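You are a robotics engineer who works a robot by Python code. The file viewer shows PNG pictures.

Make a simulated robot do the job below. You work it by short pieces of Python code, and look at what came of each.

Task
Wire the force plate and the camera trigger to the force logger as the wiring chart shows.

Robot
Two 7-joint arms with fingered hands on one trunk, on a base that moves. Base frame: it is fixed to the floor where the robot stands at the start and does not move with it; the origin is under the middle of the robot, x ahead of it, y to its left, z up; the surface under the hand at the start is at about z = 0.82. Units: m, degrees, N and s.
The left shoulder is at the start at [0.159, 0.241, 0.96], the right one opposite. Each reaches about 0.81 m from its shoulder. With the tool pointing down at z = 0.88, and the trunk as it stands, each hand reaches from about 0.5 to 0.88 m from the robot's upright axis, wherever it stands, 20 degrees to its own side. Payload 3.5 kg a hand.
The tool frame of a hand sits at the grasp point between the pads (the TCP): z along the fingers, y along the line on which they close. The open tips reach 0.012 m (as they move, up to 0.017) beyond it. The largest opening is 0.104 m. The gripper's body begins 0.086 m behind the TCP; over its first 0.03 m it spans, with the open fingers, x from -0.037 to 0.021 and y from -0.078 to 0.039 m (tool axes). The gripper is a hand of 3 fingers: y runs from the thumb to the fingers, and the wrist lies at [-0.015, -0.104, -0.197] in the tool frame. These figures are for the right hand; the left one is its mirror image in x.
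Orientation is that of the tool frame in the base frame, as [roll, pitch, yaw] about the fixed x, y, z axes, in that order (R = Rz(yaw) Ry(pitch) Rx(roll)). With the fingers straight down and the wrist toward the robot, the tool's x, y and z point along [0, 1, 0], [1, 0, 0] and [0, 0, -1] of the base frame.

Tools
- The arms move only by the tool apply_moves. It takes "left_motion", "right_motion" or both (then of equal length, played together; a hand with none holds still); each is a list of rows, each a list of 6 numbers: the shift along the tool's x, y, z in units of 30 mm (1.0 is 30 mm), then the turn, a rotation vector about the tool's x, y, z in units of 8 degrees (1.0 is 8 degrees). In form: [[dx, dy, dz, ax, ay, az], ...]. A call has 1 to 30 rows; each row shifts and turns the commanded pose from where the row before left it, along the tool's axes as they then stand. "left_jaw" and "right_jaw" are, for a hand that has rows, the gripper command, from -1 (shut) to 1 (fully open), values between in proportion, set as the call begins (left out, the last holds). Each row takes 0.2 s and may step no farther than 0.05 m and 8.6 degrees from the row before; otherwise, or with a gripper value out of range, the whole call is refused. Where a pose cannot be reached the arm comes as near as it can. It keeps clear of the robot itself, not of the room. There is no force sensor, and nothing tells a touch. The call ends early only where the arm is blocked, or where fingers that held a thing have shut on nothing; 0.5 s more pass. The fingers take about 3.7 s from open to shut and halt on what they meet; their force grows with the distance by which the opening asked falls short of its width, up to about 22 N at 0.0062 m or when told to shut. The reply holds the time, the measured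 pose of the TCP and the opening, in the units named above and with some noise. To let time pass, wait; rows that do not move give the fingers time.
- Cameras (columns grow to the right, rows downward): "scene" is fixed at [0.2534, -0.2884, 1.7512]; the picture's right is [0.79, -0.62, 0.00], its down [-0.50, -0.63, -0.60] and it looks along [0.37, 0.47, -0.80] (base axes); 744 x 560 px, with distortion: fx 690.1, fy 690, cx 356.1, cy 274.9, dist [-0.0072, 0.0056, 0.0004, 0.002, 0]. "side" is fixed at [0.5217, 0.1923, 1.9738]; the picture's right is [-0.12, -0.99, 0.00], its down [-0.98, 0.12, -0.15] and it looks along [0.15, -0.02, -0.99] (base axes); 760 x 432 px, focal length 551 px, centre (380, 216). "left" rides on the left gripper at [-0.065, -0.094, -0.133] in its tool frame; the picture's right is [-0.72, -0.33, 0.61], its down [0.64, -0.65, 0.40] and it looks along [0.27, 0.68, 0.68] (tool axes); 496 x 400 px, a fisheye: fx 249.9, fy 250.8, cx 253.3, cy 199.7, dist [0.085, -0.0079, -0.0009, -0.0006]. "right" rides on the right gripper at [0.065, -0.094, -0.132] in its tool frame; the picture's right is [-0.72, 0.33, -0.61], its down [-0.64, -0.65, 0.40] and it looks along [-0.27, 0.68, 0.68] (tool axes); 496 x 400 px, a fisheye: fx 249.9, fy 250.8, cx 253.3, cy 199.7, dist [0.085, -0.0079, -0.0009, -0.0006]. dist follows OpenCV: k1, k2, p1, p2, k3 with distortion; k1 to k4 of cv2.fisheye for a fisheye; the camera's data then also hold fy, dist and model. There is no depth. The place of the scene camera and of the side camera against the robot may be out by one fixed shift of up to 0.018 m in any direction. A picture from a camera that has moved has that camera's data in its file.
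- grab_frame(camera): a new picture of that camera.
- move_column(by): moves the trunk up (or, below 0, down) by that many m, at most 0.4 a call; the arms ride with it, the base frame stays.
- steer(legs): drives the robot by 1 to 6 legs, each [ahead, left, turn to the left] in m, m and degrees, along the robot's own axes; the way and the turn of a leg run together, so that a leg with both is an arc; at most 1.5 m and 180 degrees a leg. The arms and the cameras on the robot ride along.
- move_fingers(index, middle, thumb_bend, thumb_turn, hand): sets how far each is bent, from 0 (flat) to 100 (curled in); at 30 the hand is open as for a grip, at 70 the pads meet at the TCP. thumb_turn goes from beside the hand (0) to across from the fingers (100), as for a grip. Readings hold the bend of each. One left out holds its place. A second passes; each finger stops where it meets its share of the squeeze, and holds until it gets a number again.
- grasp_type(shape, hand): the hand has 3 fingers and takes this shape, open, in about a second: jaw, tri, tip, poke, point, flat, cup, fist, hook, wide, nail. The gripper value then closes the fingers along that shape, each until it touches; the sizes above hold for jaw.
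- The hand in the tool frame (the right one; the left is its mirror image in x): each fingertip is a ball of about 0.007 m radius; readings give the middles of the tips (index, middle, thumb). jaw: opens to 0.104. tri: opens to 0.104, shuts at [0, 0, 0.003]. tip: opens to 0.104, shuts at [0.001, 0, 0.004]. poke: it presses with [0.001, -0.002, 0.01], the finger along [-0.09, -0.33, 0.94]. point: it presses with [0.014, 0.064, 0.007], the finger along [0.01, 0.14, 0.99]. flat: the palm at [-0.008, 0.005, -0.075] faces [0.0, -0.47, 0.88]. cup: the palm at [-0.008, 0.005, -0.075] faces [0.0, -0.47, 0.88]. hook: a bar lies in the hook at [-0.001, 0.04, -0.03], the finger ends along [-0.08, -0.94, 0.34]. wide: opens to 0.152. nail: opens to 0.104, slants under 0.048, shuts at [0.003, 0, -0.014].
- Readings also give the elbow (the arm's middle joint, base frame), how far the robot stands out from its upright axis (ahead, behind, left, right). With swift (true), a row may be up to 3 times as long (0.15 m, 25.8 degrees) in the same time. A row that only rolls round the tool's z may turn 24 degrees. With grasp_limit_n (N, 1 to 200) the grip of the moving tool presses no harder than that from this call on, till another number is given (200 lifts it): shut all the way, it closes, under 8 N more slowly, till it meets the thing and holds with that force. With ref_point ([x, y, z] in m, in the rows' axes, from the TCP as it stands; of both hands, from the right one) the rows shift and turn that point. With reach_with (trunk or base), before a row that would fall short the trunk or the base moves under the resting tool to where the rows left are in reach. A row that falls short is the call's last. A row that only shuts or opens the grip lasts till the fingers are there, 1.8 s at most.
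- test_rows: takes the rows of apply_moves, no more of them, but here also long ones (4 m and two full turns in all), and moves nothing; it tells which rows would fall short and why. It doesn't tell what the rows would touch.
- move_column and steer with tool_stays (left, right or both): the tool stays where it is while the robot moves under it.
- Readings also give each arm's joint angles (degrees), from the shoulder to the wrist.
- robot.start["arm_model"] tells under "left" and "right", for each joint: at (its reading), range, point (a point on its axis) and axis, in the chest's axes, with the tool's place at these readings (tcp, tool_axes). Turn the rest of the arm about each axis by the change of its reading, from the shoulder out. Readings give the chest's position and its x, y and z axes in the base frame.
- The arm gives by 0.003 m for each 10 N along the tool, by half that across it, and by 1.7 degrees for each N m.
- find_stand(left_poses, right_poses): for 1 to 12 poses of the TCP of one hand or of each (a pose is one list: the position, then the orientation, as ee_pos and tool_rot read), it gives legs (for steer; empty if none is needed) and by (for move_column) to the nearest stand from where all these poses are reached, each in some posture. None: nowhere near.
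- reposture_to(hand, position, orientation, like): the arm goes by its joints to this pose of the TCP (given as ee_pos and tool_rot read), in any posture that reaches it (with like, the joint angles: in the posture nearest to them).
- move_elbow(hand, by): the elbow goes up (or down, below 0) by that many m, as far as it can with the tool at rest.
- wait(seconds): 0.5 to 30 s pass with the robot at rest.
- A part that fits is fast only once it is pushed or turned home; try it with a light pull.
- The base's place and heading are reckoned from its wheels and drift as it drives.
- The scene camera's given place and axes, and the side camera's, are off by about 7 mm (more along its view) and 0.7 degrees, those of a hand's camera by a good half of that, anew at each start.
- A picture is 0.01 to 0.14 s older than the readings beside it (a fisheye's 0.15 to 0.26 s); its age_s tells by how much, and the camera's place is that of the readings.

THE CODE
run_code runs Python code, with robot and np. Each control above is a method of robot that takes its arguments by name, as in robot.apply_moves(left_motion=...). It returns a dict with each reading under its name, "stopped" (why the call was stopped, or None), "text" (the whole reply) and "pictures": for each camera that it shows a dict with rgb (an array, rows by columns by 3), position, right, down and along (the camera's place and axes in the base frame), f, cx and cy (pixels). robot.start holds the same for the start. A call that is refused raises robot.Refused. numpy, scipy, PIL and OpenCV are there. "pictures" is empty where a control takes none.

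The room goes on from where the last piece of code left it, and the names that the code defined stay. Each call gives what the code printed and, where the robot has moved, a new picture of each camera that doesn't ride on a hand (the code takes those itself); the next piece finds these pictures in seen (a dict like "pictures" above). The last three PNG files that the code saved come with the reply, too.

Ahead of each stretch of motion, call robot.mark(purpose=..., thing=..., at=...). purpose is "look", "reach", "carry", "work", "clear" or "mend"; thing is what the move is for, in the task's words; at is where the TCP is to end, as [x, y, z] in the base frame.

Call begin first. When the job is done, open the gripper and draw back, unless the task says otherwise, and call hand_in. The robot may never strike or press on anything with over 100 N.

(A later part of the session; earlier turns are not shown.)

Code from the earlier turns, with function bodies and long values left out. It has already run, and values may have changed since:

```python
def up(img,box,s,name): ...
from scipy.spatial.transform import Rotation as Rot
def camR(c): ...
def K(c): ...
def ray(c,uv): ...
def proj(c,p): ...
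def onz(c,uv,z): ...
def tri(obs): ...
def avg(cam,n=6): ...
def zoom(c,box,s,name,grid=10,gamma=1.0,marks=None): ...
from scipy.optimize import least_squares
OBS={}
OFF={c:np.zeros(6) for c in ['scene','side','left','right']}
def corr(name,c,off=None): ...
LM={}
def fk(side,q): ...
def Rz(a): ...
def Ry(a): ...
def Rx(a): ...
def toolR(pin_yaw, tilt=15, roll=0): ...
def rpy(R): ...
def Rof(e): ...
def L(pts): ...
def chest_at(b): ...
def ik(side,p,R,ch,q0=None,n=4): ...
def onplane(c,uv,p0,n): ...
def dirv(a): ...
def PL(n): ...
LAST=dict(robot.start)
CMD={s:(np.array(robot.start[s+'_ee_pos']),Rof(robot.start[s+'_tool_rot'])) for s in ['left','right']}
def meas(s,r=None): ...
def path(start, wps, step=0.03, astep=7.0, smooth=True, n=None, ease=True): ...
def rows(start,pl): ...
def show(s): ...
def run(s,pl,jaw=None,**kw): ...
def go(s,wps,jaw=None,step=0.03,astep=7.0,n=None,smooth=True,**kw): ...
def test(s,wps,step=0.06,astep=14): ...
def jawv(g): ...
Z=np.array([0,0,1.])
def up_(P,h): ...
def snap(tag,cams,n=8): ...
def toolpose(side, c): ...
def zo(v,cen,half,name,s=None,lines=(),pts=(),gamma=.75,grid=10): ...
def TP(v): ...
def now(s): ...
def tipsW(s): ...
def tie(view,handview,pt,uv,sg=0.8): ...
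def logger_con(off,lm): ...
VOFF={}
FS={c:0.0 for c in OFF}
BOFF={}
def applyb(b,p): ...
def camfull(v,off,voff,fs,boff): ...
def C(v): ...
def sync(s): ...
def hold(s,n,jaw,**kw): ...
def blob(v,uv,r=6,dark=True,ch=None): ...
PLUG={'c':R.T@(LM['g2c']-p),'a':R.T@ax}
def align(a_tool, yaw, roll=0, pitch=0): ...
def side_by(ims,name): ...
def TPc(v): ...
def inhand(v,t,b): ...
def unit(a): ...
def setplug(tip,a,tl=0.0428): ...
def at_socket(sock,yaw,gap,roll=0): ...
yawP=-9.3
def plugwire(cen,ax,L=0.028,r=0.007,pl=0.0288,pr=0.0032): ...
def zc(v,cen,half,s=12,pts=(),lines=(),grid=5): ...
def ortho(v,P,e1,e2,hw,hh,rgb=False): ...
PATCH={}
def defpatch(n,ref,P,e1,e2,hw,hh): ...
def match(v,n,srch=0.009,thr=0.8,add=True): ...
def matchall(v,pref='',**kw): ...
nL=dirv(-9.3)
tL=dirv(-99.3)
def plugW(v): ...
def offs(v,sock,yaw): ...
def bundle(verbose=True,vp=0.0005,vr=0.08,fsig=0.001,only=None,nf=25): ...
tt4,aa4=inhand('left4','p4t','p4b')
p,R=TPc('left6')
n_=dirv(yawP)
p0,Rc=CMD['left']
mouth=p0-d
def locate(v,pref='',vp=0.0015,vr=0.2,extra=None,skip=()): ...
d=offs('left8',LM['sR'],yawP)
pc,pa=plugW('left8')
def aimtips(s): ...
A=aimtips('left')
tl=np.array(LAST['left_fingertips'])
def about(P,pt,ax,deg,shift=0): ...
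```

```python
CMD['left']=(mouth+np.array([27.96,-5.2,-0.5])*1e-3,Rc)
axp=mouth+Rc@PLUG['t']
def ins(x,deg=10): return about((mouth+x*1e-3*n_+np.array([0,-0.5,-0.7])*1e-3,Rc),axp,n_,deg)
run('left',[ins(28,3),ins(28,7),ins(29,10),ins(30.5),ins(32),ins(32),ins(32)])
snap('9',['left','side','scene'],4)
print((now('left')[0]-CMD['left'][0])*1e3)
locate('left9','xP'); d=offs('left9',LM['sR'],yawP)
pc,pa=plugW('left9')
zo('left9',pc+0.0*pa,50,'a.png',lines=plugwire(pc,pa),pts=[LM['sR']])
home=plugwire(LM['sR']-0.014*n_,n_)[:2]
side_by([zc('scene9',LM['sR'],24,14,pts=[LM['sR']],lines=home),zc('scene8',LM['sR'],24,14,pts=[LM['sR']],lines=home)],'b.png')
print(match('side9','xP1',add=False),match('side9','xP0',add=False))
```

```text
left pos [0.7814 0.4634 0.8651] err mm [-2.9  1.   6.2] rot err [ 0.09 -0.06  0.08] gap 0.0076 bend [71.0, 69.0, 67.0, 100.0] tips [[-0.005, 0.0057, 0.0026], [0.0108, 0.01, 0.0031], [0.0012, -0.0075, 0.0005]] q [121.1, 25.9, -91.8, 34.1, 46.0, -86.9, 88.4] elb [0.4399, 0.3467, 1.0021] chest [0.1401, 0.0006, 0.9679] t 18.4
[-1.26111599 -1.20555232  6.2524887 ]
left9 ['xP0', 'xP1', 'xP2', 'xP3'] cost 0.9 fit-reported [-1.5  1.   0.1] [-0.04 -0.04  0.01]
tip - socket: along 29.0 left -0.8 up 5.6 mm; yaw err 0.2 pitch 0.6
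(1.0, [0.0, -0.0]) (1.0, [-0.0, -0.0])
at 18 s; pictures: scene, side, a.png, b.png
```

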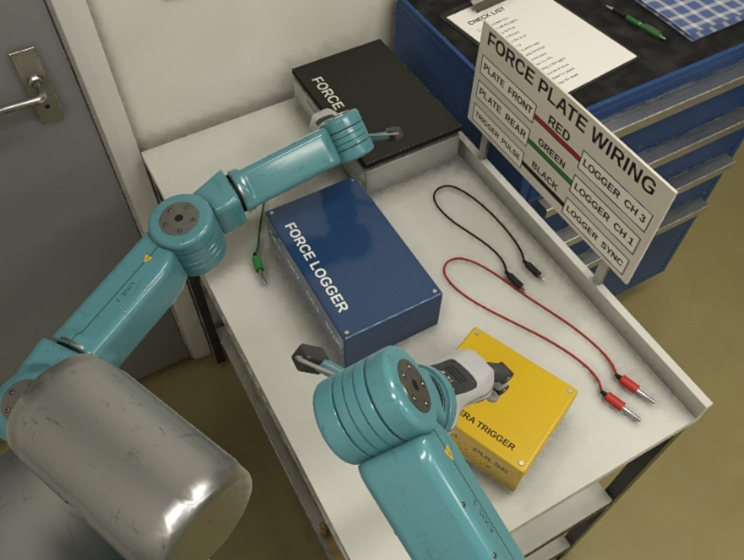

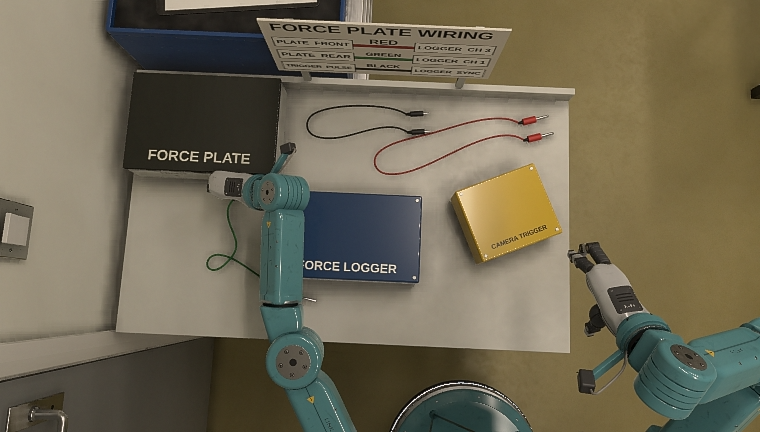

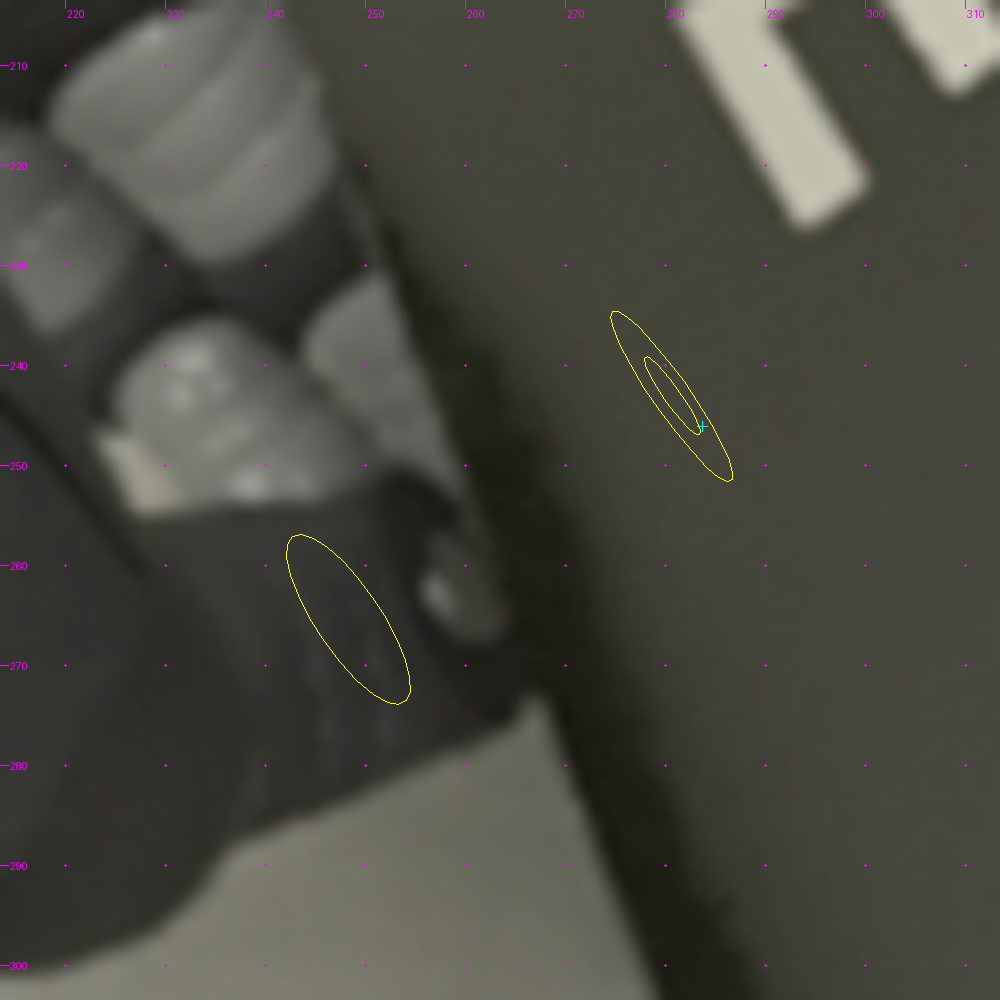

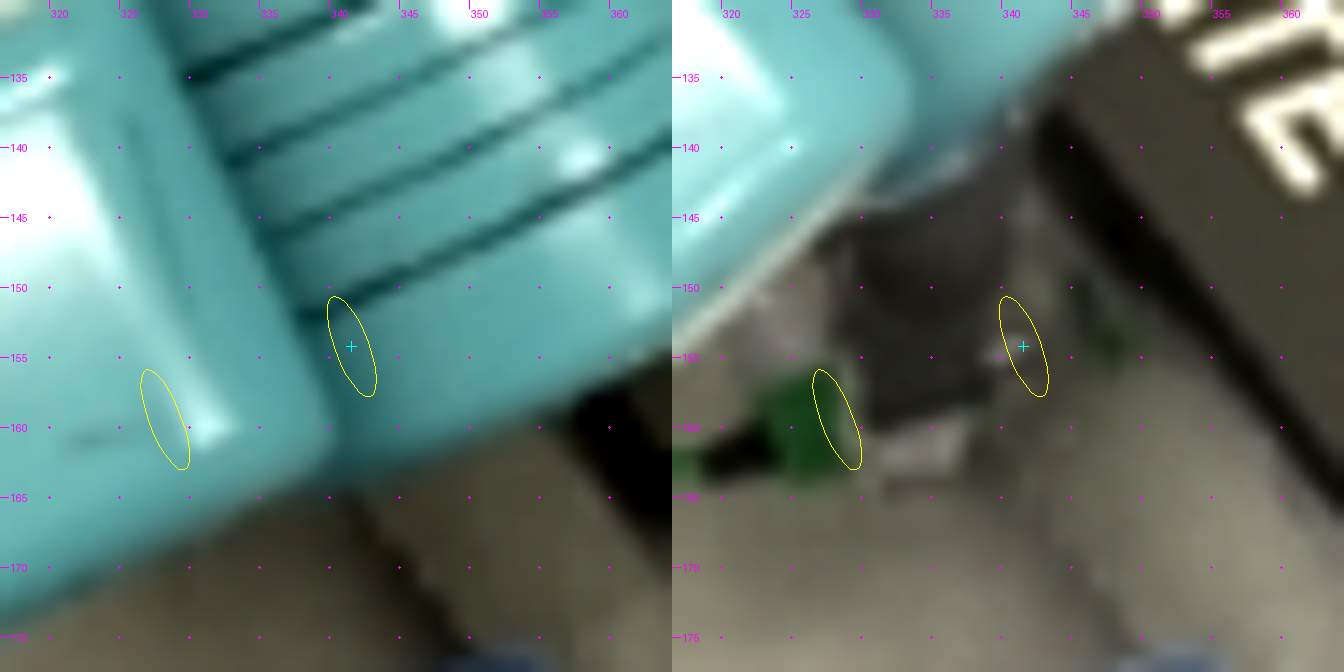

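```python
def grip_at(sock,yaw,depth,tilt=15,roll=0,zt=0.002,back=0.0155,pinlen=0.0288):
    # TCP pose for a deep grip on a plug whose pin is `depth` in the socket
    R=toolR(yaw,tilt,roll); return (sock+(depth-pinlen-back)*dirv(yaw)-R@np.array([0,0,zt]),R)
e=grip_at(LM['sR'],yawP,0.021,15,8)
robot.mark(purpose='mend',thing='green plug in PLATE REAR, deeper grip',at=[float(v) for v in e[0]])
s0=CMD['left']; print(e[0]-s0[0])
run('left',[up_(s0,0.004),up_(s0,0.004)]+path(up_(s0,0.004),[up_(e,0.005),e],n=5),jaw=jawv(0.024))
snap('10',['left','side','scene'],4)
print((now('left')[0]-CMD['left'][0])*1e3)
locate('left10','xP')
home=plugwire(LM['sR']-0.0218*n_,n_)[:2]
zo('left10',LM['sR']-0.02*n_,50,'a.png',lines=home,pts=np.r_[[LM['sR']],tipsW('left')])
side_by([zc('scene10',LM['sR'],24,14,pts=[LM['sR']],lines=home),zc('side10',LM['sR'],24,14,pts=[LM['sR']],lines=home)],'b.png')
```

```text
[-0.00949717  0.00217377 -0.00315136]
left pos [0.7739 0.4648 0.8553] err mm [-0.9  0.2 -0.4] rot err [0.16 0.22 0.07] gap 0.0247 bend [61.0, 61.0, 61.0, 100.0] tips [[-0.0051, 0.0195, 0.0036], [0.0111, 0.0191, 0.0039], [0.0001, -0.0196, 0.004]] q [119.8, 36.3, -89.7, 52.2, 45.3, -88.0, 98.8] elb [0.4159, 0.3967, 0.9914] chest [0.1406, 0.0002, 0.9688] t 20.2
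[ 0.43310098  0.15219556 -0.18521495]
left10 ['xP0', 'xP1', 'xP2', 'xP3'] cost 2.1 fit-reported [-0.5  1.1  2.7] [ 0.11 -0.13 -0.06]
at 20 s; pictures: scene, side, a.png, b.png
```

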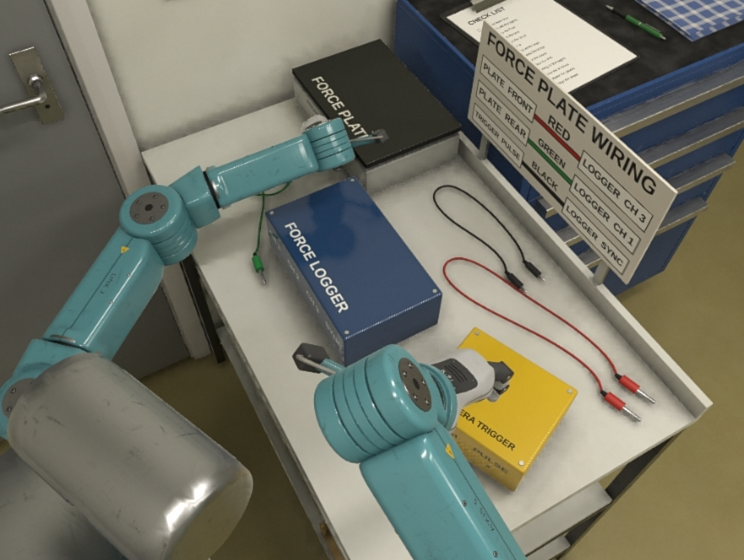

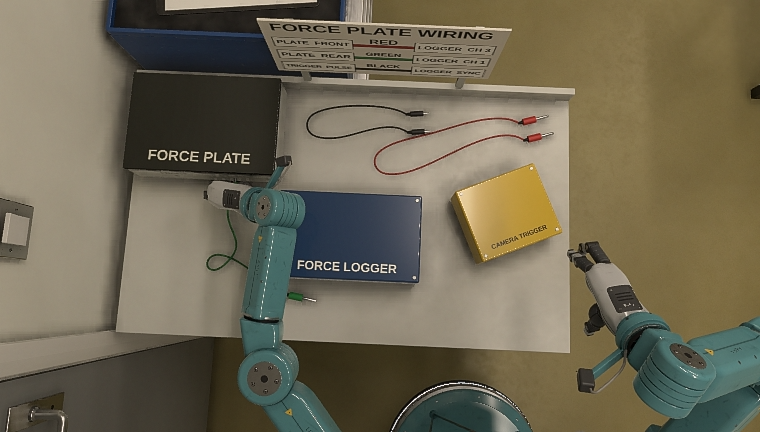

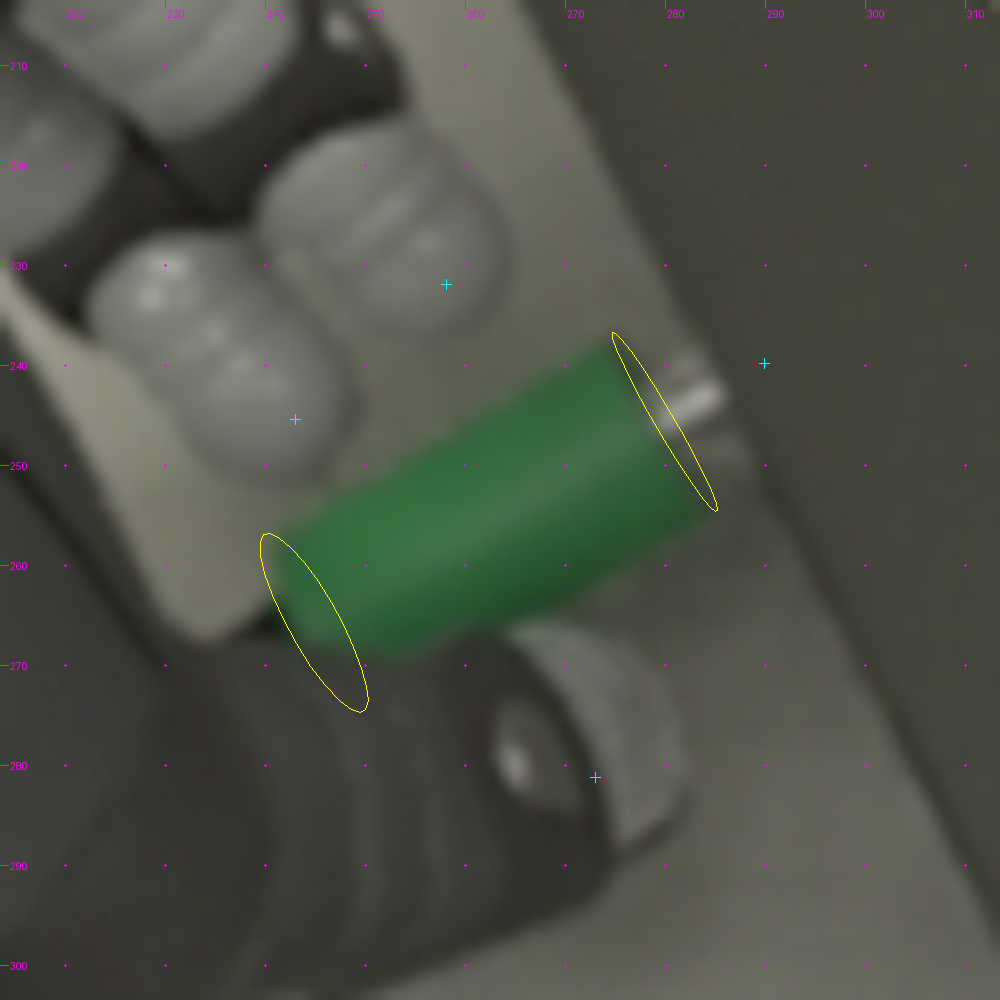

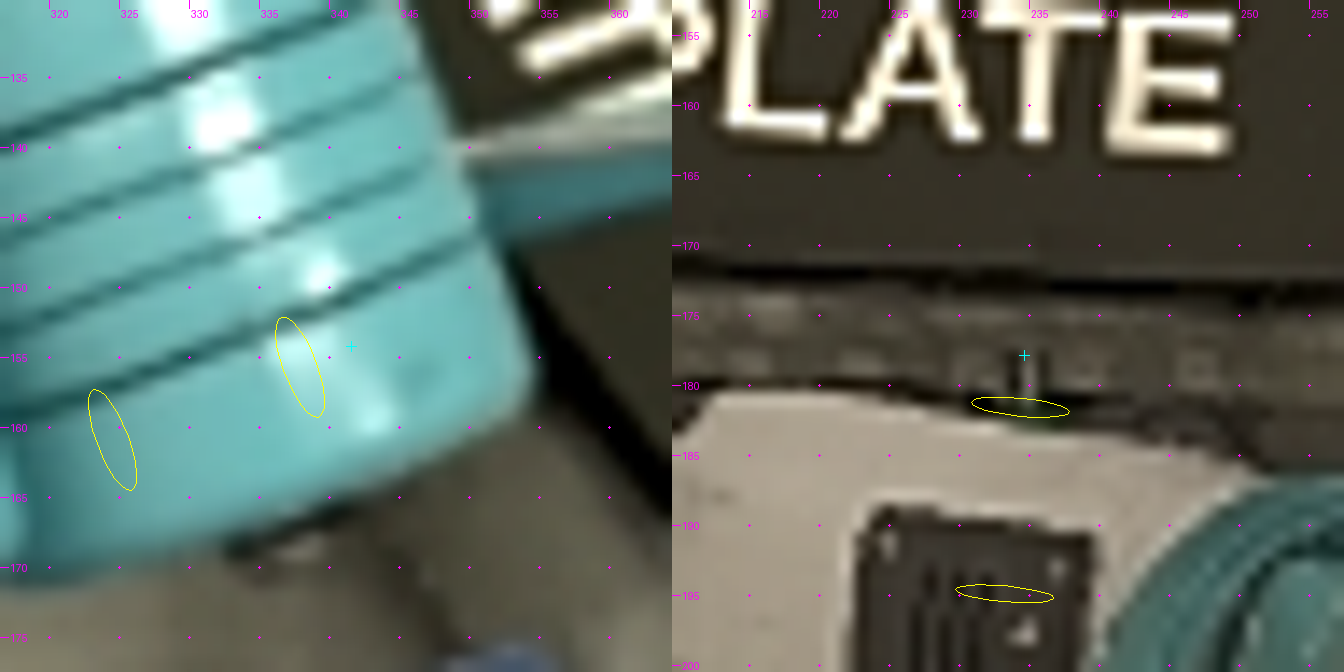

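```python
e=up_(CMD['left'],-0.001)
robot.mark(purpose='work',thing='green plug into PLATE REAR',at=[float(v) for v in e[0]+0.008*n_])
run('left',[e]*5,jaw=-1)
def along(P,x,n): return (P[0]+x*1e-3*n,P[1])
run('left',[along(e,x,n_) for x in [2,4,6,8,10,10,10]])
snap('11',['left','side'],4)
print((now('left')[0]-CMD['left'][0])*1e3)
locate('left11','xP'); print('hand advance',(TPc('left11')[0]-e[0])@n_*1e3)
home=plugwire(LM['sR']-0.014*n_,n_)[:2]
zo('left11',LM['sR']-0.02*n_,50,'a.png',lines=home,pts=np.r_[[LM['sR']],tipsW('left')])
side_by([zc('side10',LM['sR']-0.03*n_,24,14,pts=[LM['sR']]),zc('side11',LM['sR']-0.03*n_,24,14,pts=[LM['sR']],lines=home)],'b.png')
print(match('side11','xP1',add=False),match('side11','xP0',add=False))
```

```text
left pos [0.7745 0.4649 0.8553] err mm [-0.3  0.3  0.6] rot err [0.16 0.22 0.07] gap 0.0109 bend [67.0, 67.0, 66.0, 100.0] tips [[-0.0057, 0.0119, 0.0031], [0.0105, 0.0118, 0.0037], [-0.0002, -0.012, 0.0024]] q [119.7, 36.3, -89.7, 52.3, 45.3, -87.9, 98.8] elb [0.4162, 0.3958, 0.9923] chest [0.1405, 0.0001, 0.9688] t 21.5
left pos [0.7805 0.4643 0.8545] err mm [-4.1  1.4 -0.2] rot err [0.22 0.52 0.47] gap 0.0098 bend [68.0, 66.0, 66.0, 100.0] tips [[-0.0053, 0.0112, 0.0033], [0.0105, 0.0118, 0.0037], [0.0021, -0.0124, 0.0018]] q [119.7, 33.8, -89.5, 47.6, 45.2, -87.0, 97.2] elb [0.4228, 0.3843, 0.9932] chest [0.1401, 0.0008, 0.9681] t 23.1
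[-2.65719652  0.7216046   1.56761935]
left11 ['xP0', 'xP1', 'xP2', 'xP3'] cost 1.3 fit-reported [-2.1  0.9 -0.2] [-0.08 -0.08 -0.03]
hand advance 5.075966730849296
(1.0, [-0.0, -0.0]) (1.0, [-0.0, -0.0])
at 23 s; pictures: scene, side, a.png, b.png
```

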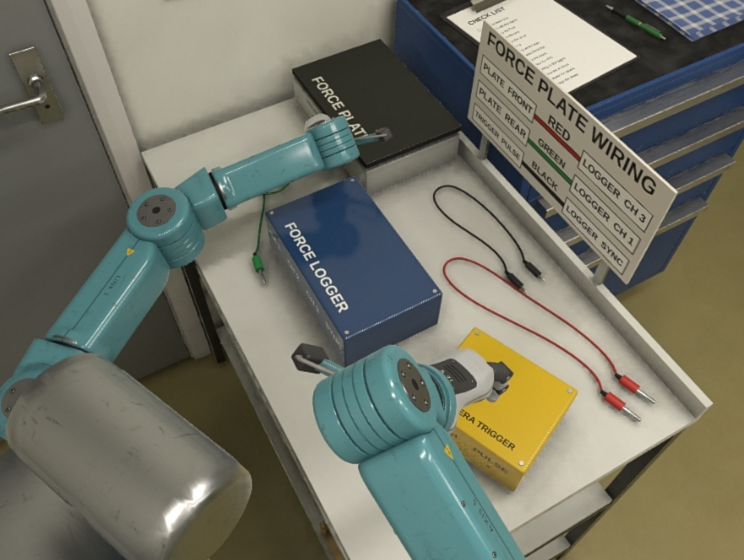

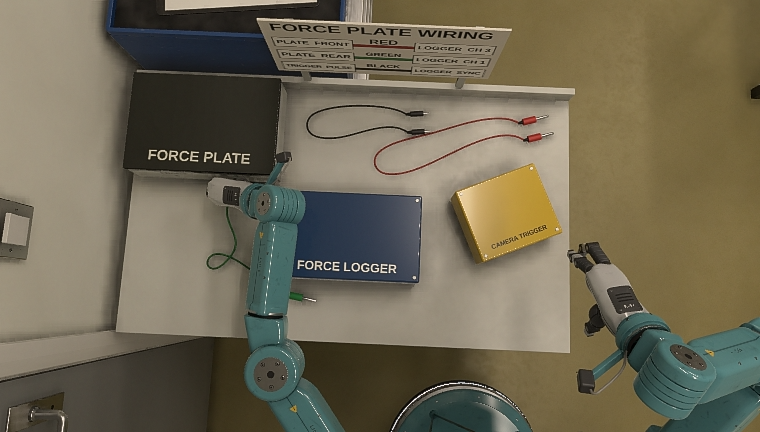

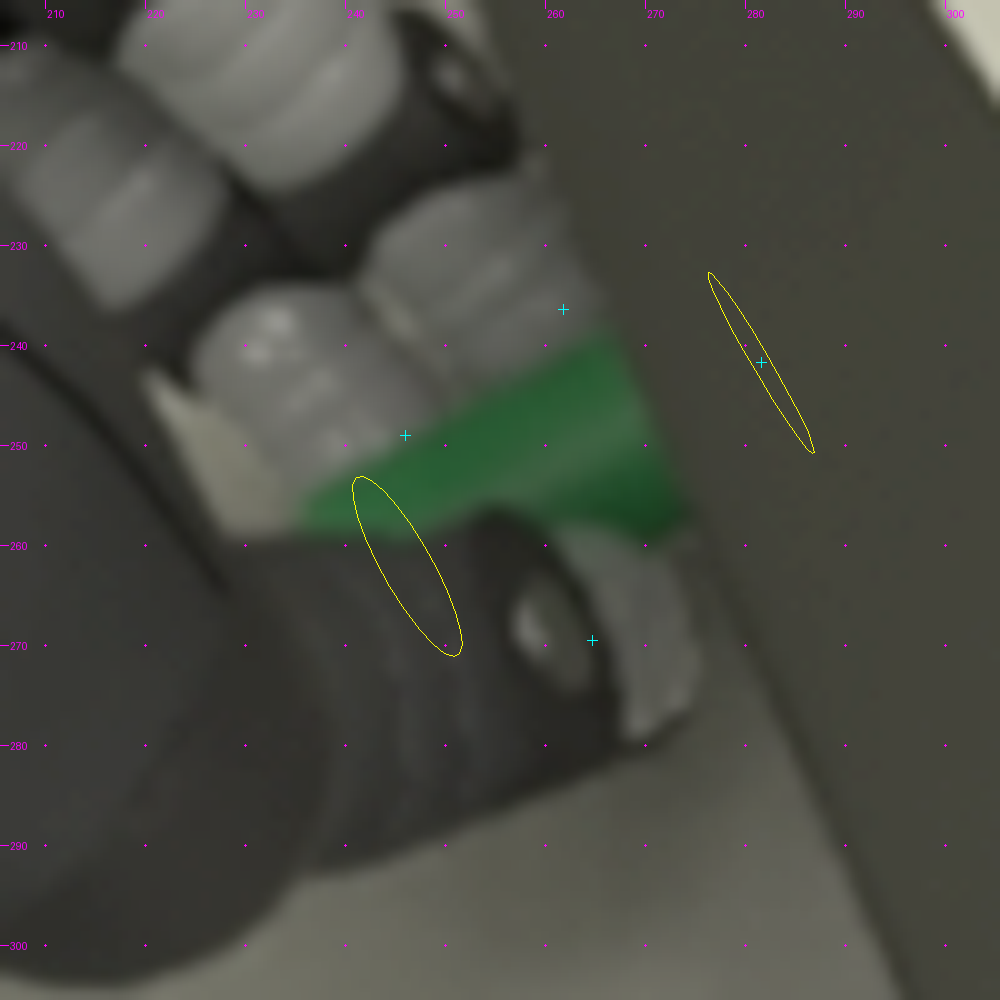

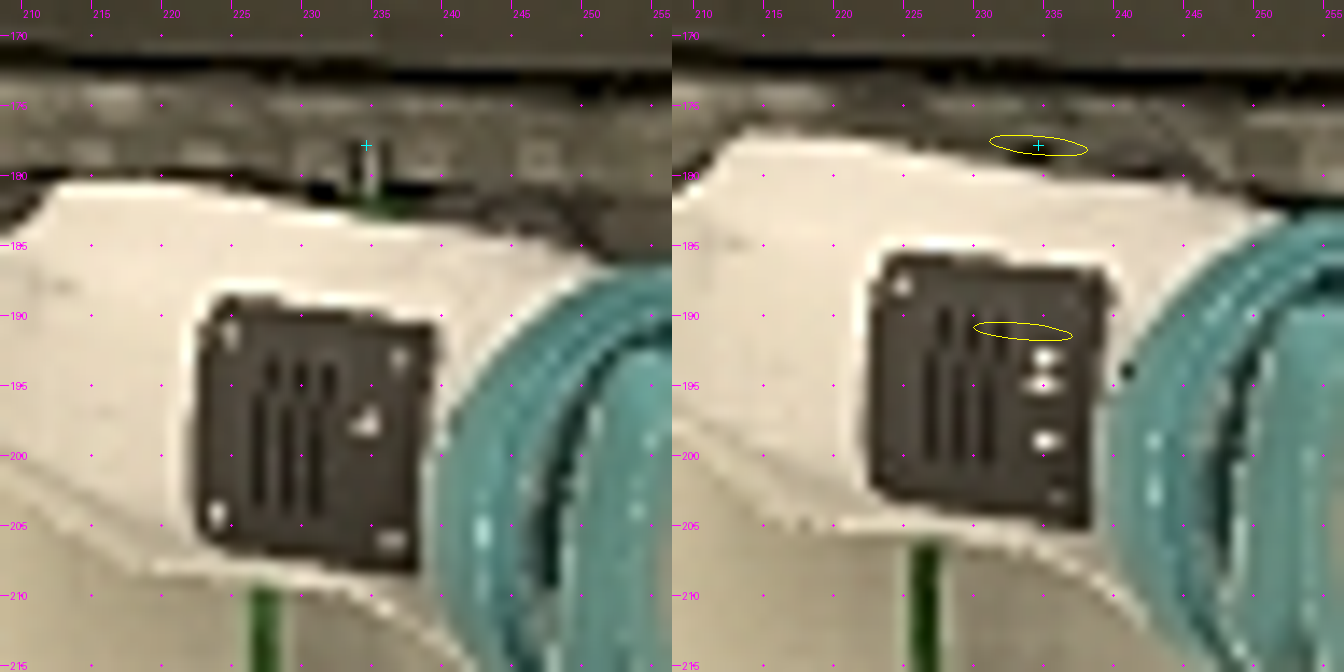

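```python
run('left',[along(e,x,n_) for x in [11.5,13,14,14,14]])
snap('12',['left','side'],4)
print((now('left')[0]-CMD['left'][0])*1e3)
locate('left12','xP'); print('hand advance',(TPc('left12')[0]-e[0])@n_*1e3)
zo('left12',LM['sR']-0.02*n_,50,'a.png',lines=home,pts=np.r_[[LM['sR']],tipsW('left')])
print(match('side12','xP1',add=False),match('side12','xP0',add=False))
```

```text
left pos [0.7841 0.4639 0.8549] err mm [-4.5  1.6  0.2] rot err [0.22 0.52 0.37] gap 0.0098 bend [68.0, 66.0, 66.0, 100.0] tips [[-0.0053, 0.0112, 0.0033], [0.0105, 0.0118, 0.0037], [0.0004, -0.0118, 0.002]] q [119.5, 32.4, -89.4, 44.9, 45.2, -86.0, 96.3] elb [0.4295, 0.3774, 0.9929] chest [0.14, 0.0007, 0.9681] t 24.2
[-3.03377932  2.02378773  1.01863673]
left12 ['xP0', 'xP1', 'xP2', 'xP3'] cost 0.6 fit-reported [-1.2  0.1 -0. ] [-0.07 -0.07 -0.05]
hand advance 9.432530027532136
(1.0, [0.0, -0.0]) (1.0, [-0.0, -0.0])
at 24 s; pictures: scene, side, a.png
```

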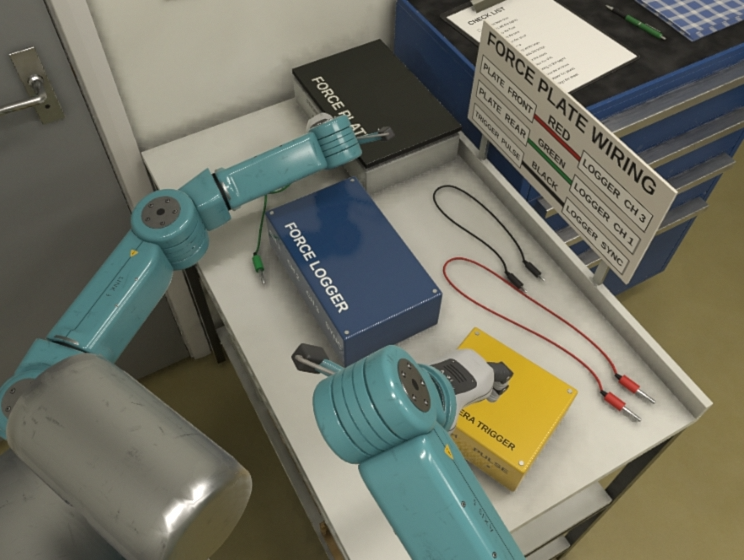

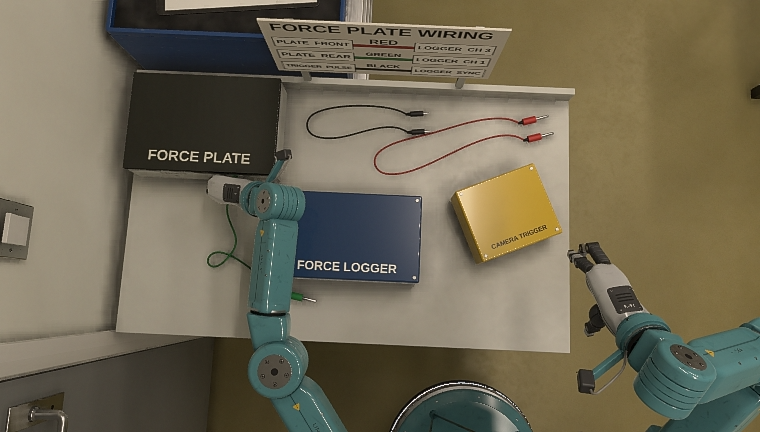

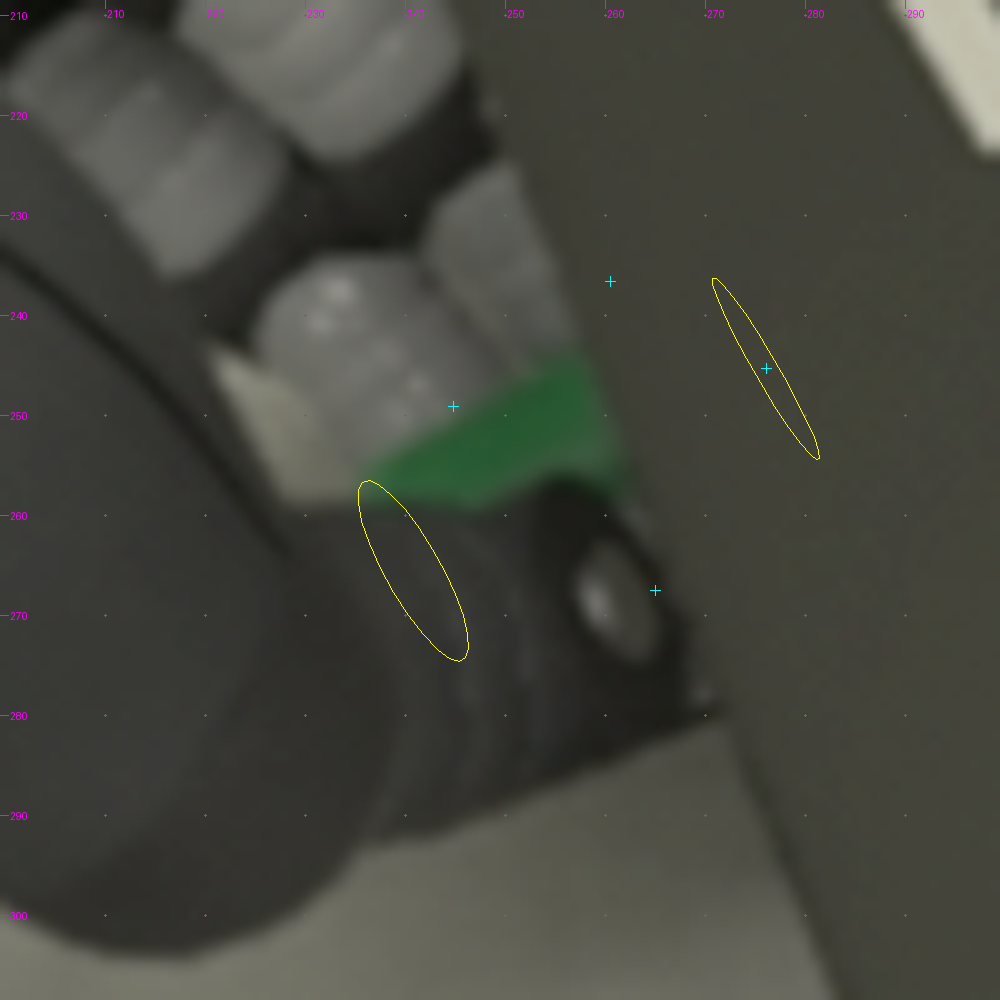

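```python
run('left',[along(e,x,n_) for x in [15.5,17,17,17]])
snap('13',['left','side'],4)
print((now('left')[0]-CMD['left'][0])*1e3)
locate('left13','xP'); print('hand advance',(TPc('left13')[0]-e[0])@n_*1e3)
zo('left13',LM['sR']-0.02*n_,50,'a.png',lines=home,pts=np.r_[[LM['sR']],tipsW('left')])
print(match('side13','xP1',add=False),match('side13','xP0',add=False))
```

```text
left pos [0.7858 0.4633 0.8554] err mm [-5.7  1.5  0.7] rot err [0.15 0.63 0.54] gap 0.0099 bend [68.0, 67.0, 66.0, 100.0] tips [[-0.0053, 0.0112, 0.0033], [0.0105, 0.0118, 0.0037], [0.0024, -0.0125, 0.0017]] q [119.5, 31.6, -89.3, 43.5, 45.2, -85.7, 95.8] elb [0.4328, 0.3723, 0.9896] chest [0.1396, 0.0008, 0.9682] t 25.1
[-5.88166057  1.32472758  1.0069313 ]
left13 ['xP0', 'xP1', 'xP2', 'xP3'] cost 0.4 fit-reported [-0.1  0.8  0.1] [-0.03  0.01  0.  ]
hand advance 10.719802366293754
(1.0, [0.0, -0.0]) (1.0, [0.0, -0.0])
at 25 s; pictures: scene, side, a.png
```

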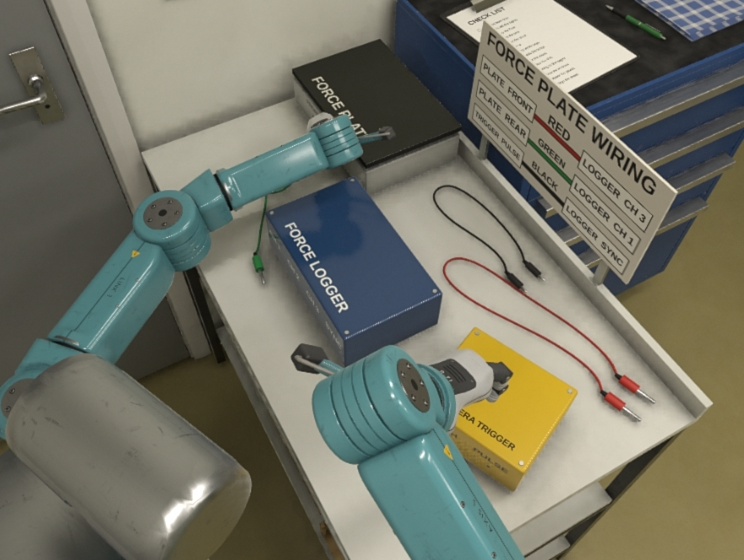

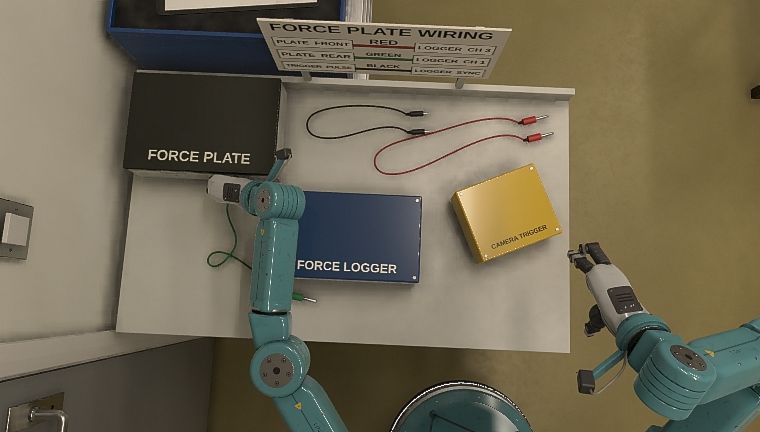

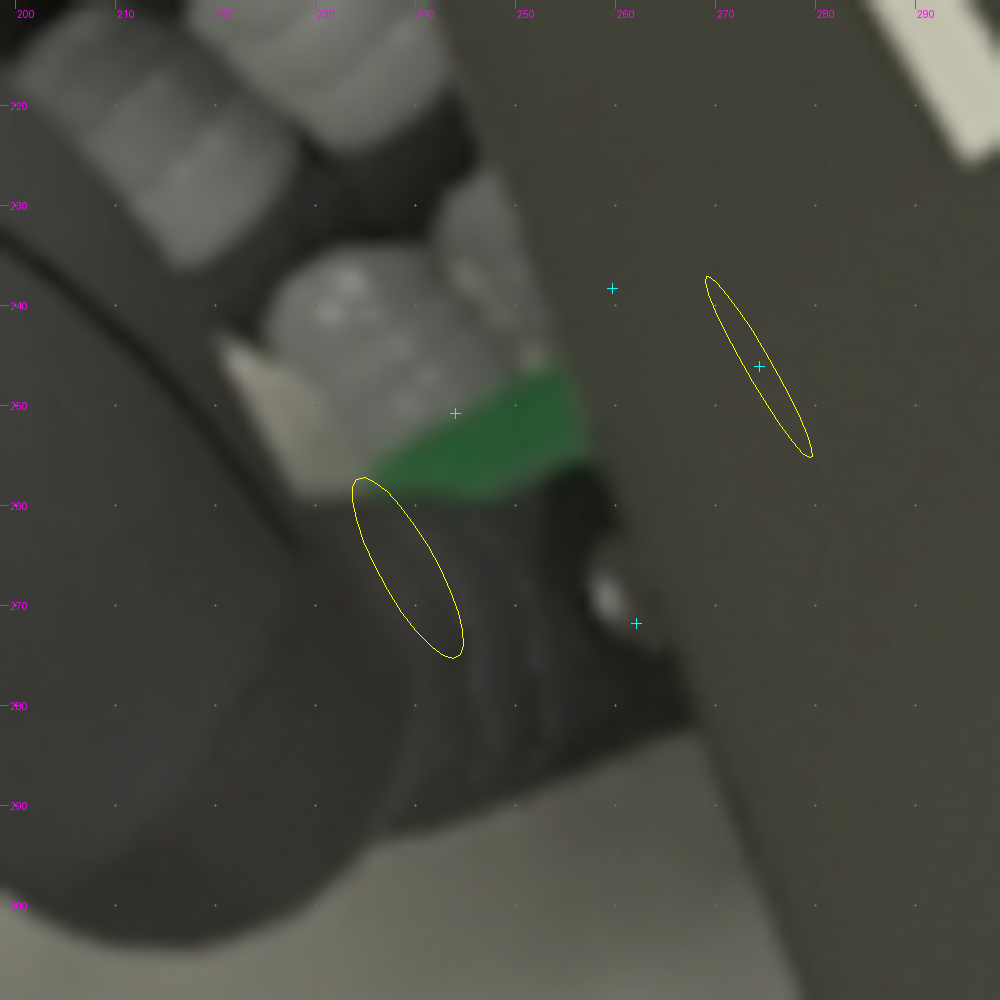

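```python
robot.mark(purpose='work',thing='light pull on green plug in PLATE REAR',at=[float(v) for v in along(e,6,n_)[0]])
run('left',[along(e,x,n_) for x in [13,9.5,7.5,6,6,6]])
snap('14',['left','side'],4)
locate('left14','xP'); print('hand advance',(TPc('left14')[0]-e[0])@n_*1e3)
zo('left14',LM['sR']-0.02*n_,50,'a.png',lines=home,pts=np.r_[[LM['sR']],tipsW('left')])
snap('14',['scene'],4)
side_by([zc('side14',(300,296),24,14),zc('scene14',(259,268),24,14)],'b.png')
```

```text
left pos [0.7832 0.4619 0.8541] err mm [ 2.5 -1.7 -0.6] rot err [ 0.15  0.12 -0.33] gap 0.0103 bend [67.0, 67.0, 66.0, 100.0] tips [[-0.0063, 0.0125, 0.0035], [0.0105, 0.0118, 0.0037], [-0.0009, -0.0126, 0.0017]] q [119.4, 34.4, -89.0, 48.9, 44.8, -86.7, 97.6] elb [0.4237, 0.3893, 0.9929] chest [0.1412, 0.001, 0.9675] t 26.4
left14 ['xP0', 'xP1', 'xP2', 'xP3'] cost 0.9 fit-reported [-1.4  0.8  0.8] [ 0.04 -0.05  0.02]
hand advance 7.848859235606031
at 26 s; pictures: scene, side, a.png, b.png
```

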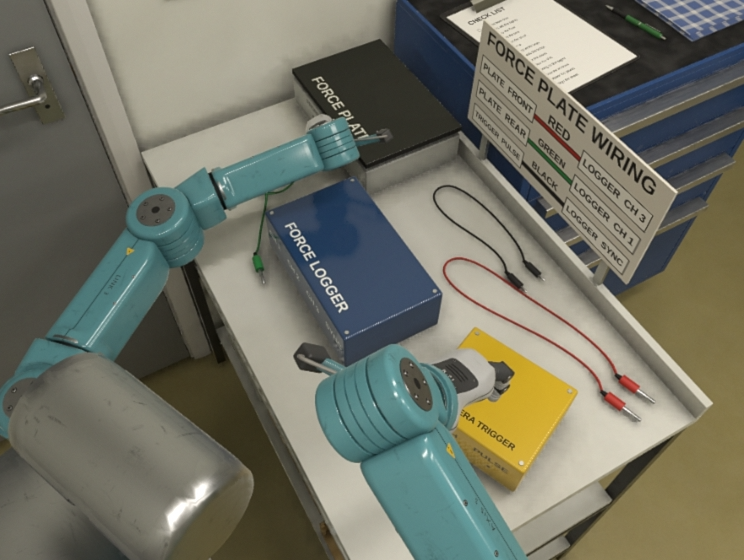

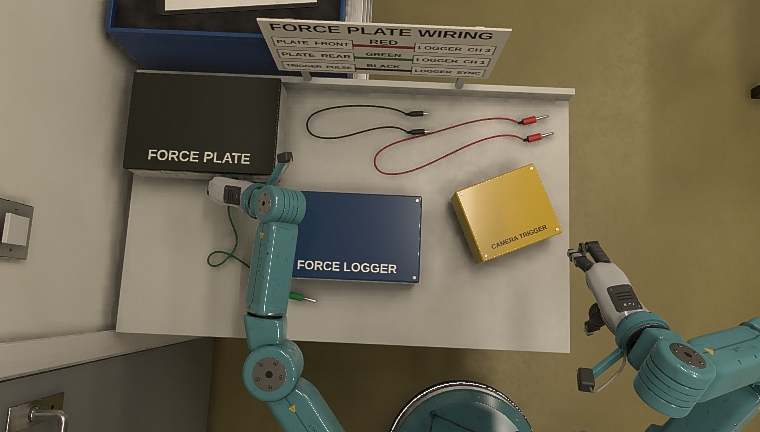

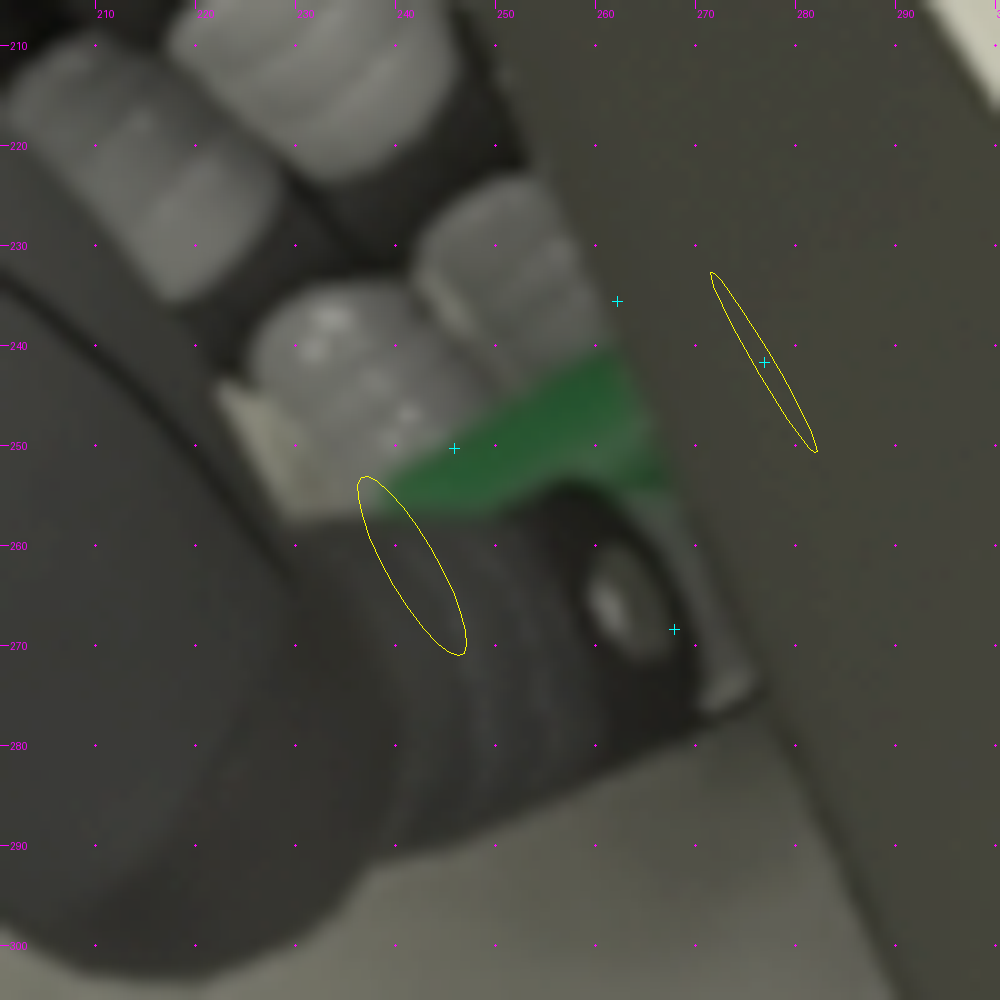

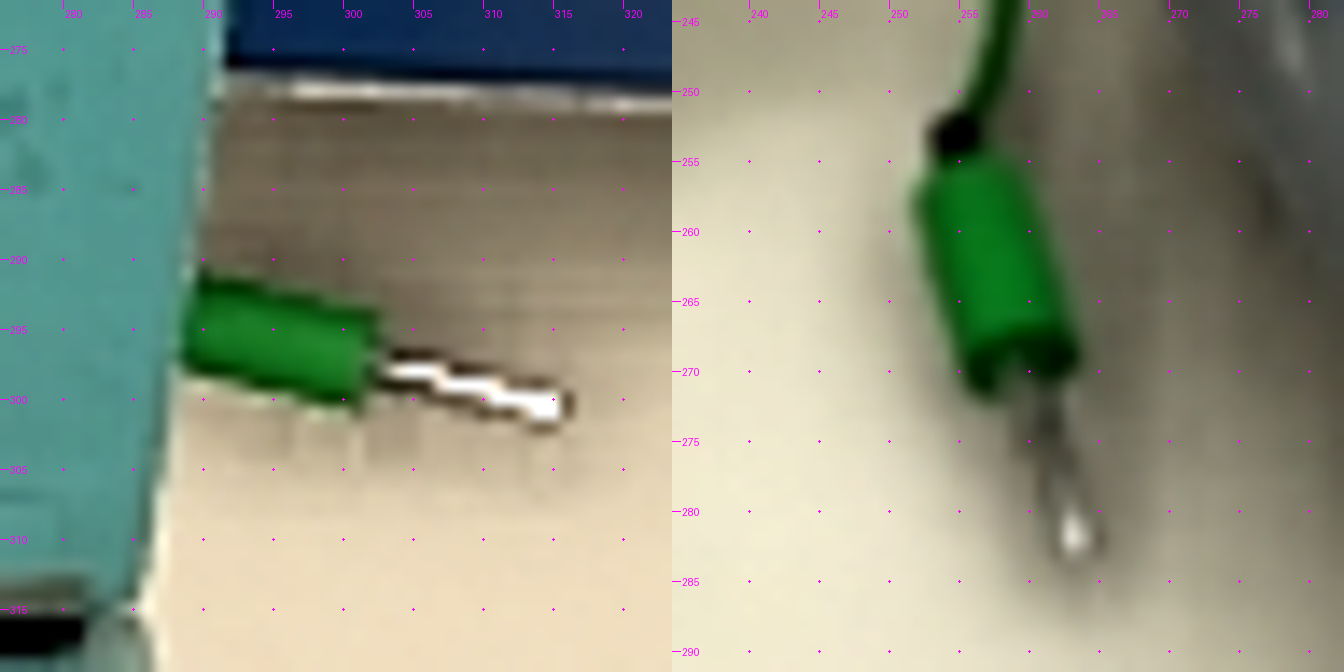

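```python
ZT=0.8213
gc,er=tri([(C('side14'),(295.4,295.8)),(C('scene14'),(257.6,263.3))]); gt,er2=tri([(C('side14'),(316.3,300.6)),(C('scene14'),(263.8,283.6))]); print(gc,er,gt,er2)
gc=onz(C('side14'),(295.4,295.8),0.8283); gt=onz(C('side14'),(316.3,300.6),0.8275); yaw=np.degrees(np.arctan2(*(gt-gc)[1::-1])); 
face=LM['s2']; print(gc,yaw,'to face',(face-gc)@nL,'t',(gc-(LM['Lnl']+LM['Lnr'])/2)@tL)
Rg=toolR(yaw,7,14)
# middle fingertip 19 mm beyond the plug axis, fingers at y=0.049
mid=np.array([0.011,0.049,0.005]); side_=dirv(yaw+90)
gp=gc+0.002*dirv(yaw)+side_*(0.019-(Rg@mid)@side_); gp[2]=0.932
s0=along(e,7.8,n_)
robot.mark(purpose='clear',thing='green plug in PLATE REAR',at=[float(v) for v in up_(along(s0,-15,n_),0.06)[0]])
pl=[s0,s0]+path(s0,[up_(along(s0,-4,n_),0.05),up_(along(s0,-40,n_),0.10),(np.array([0.60,0.44,0.965]),toolR(-65,10,10)),(gp,Rg)],step=0.03,astep=7.5)
run('left',pl[:5],jaw=jawv(0.084))
robot.mark(purpose='reach',thing='green lead, second plug',at=[float(v) for v in gc])
run('left',pl[5:]+[pl[-1]])
snap('15',['left','side','scene'])
zoom(C('left15'),(0,0,496,400),2.5,'a.png',grid=50,gamma=.7,marks=proj(C('left15'),[gc,gt,LM['sR'],LM['s2']]))
side_by([zc('side15',LM['sR']-0.01*n_,16,20,lines=home),zc('scene15',LM['sR']-0.01*n_,16,20,lines=home)],'b.png')
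T=tipsW('left')
side_by([zc('side15',gc,40,8,pts=T,grid=10),zc('scene15',gc+0.06*Z,60,5.4,pts=T,grid=10)],'c.png')
```

```text
[0.54374399 0.3632575  0.82795599] [array([-0.,  0.]), array([ 0., -0.])] [0.52893361 0.32177337 0.82744793] [array([-0. ,  0.1]), array([ 0.1, -0. ])]
[0.5437564  0.36319544 0.8283    ] -109.533104101061 to face 0.03567531018603449 t -0.1064539885441758
left pos [0.7664 0.466  0.9213] err mm [ 1.3 -0.1 -1.9] rot err [0.16 0.22 0.07] gap 0.082 bend [38.0, 39.0, 40.0, 99.0] tips [[-0.0059, 0.0486, 0.0035], [0.012, 0.0467, 0.0035], [-0.0003, -0.0491, 0.003]] q [125.6, 35.2, -86.4, 49.8, 44.7, -92.9, 92.2] elb [0.4169, 0.3889, 1.0201] chest [0.1408, 0.001, 0.9676] t 27.9
left pos [0.5156 0.3707 0.9318] err mm [ 0.9 -0.7 -0.2] rot err [0.21 0.02 0.12] gap 0.0842 bend [38.0, 38.0, 38.0, 98.0] tips [[-0.0059, 0.0486, 0.0035], [0.0106, 0.0488, 0.0045], [-0.0002, -0.0499, 0.0027]] q [128.8, 95.5, -76.5, 119.4, 103.5, -64.8, 9.1] elb [0.1577, 0.5419, 0.9674] chest [0.1394, 0.001, 0.9683] t 31.5
at 32 s; pictures: scene, side, a.png, b.png, c.png
```

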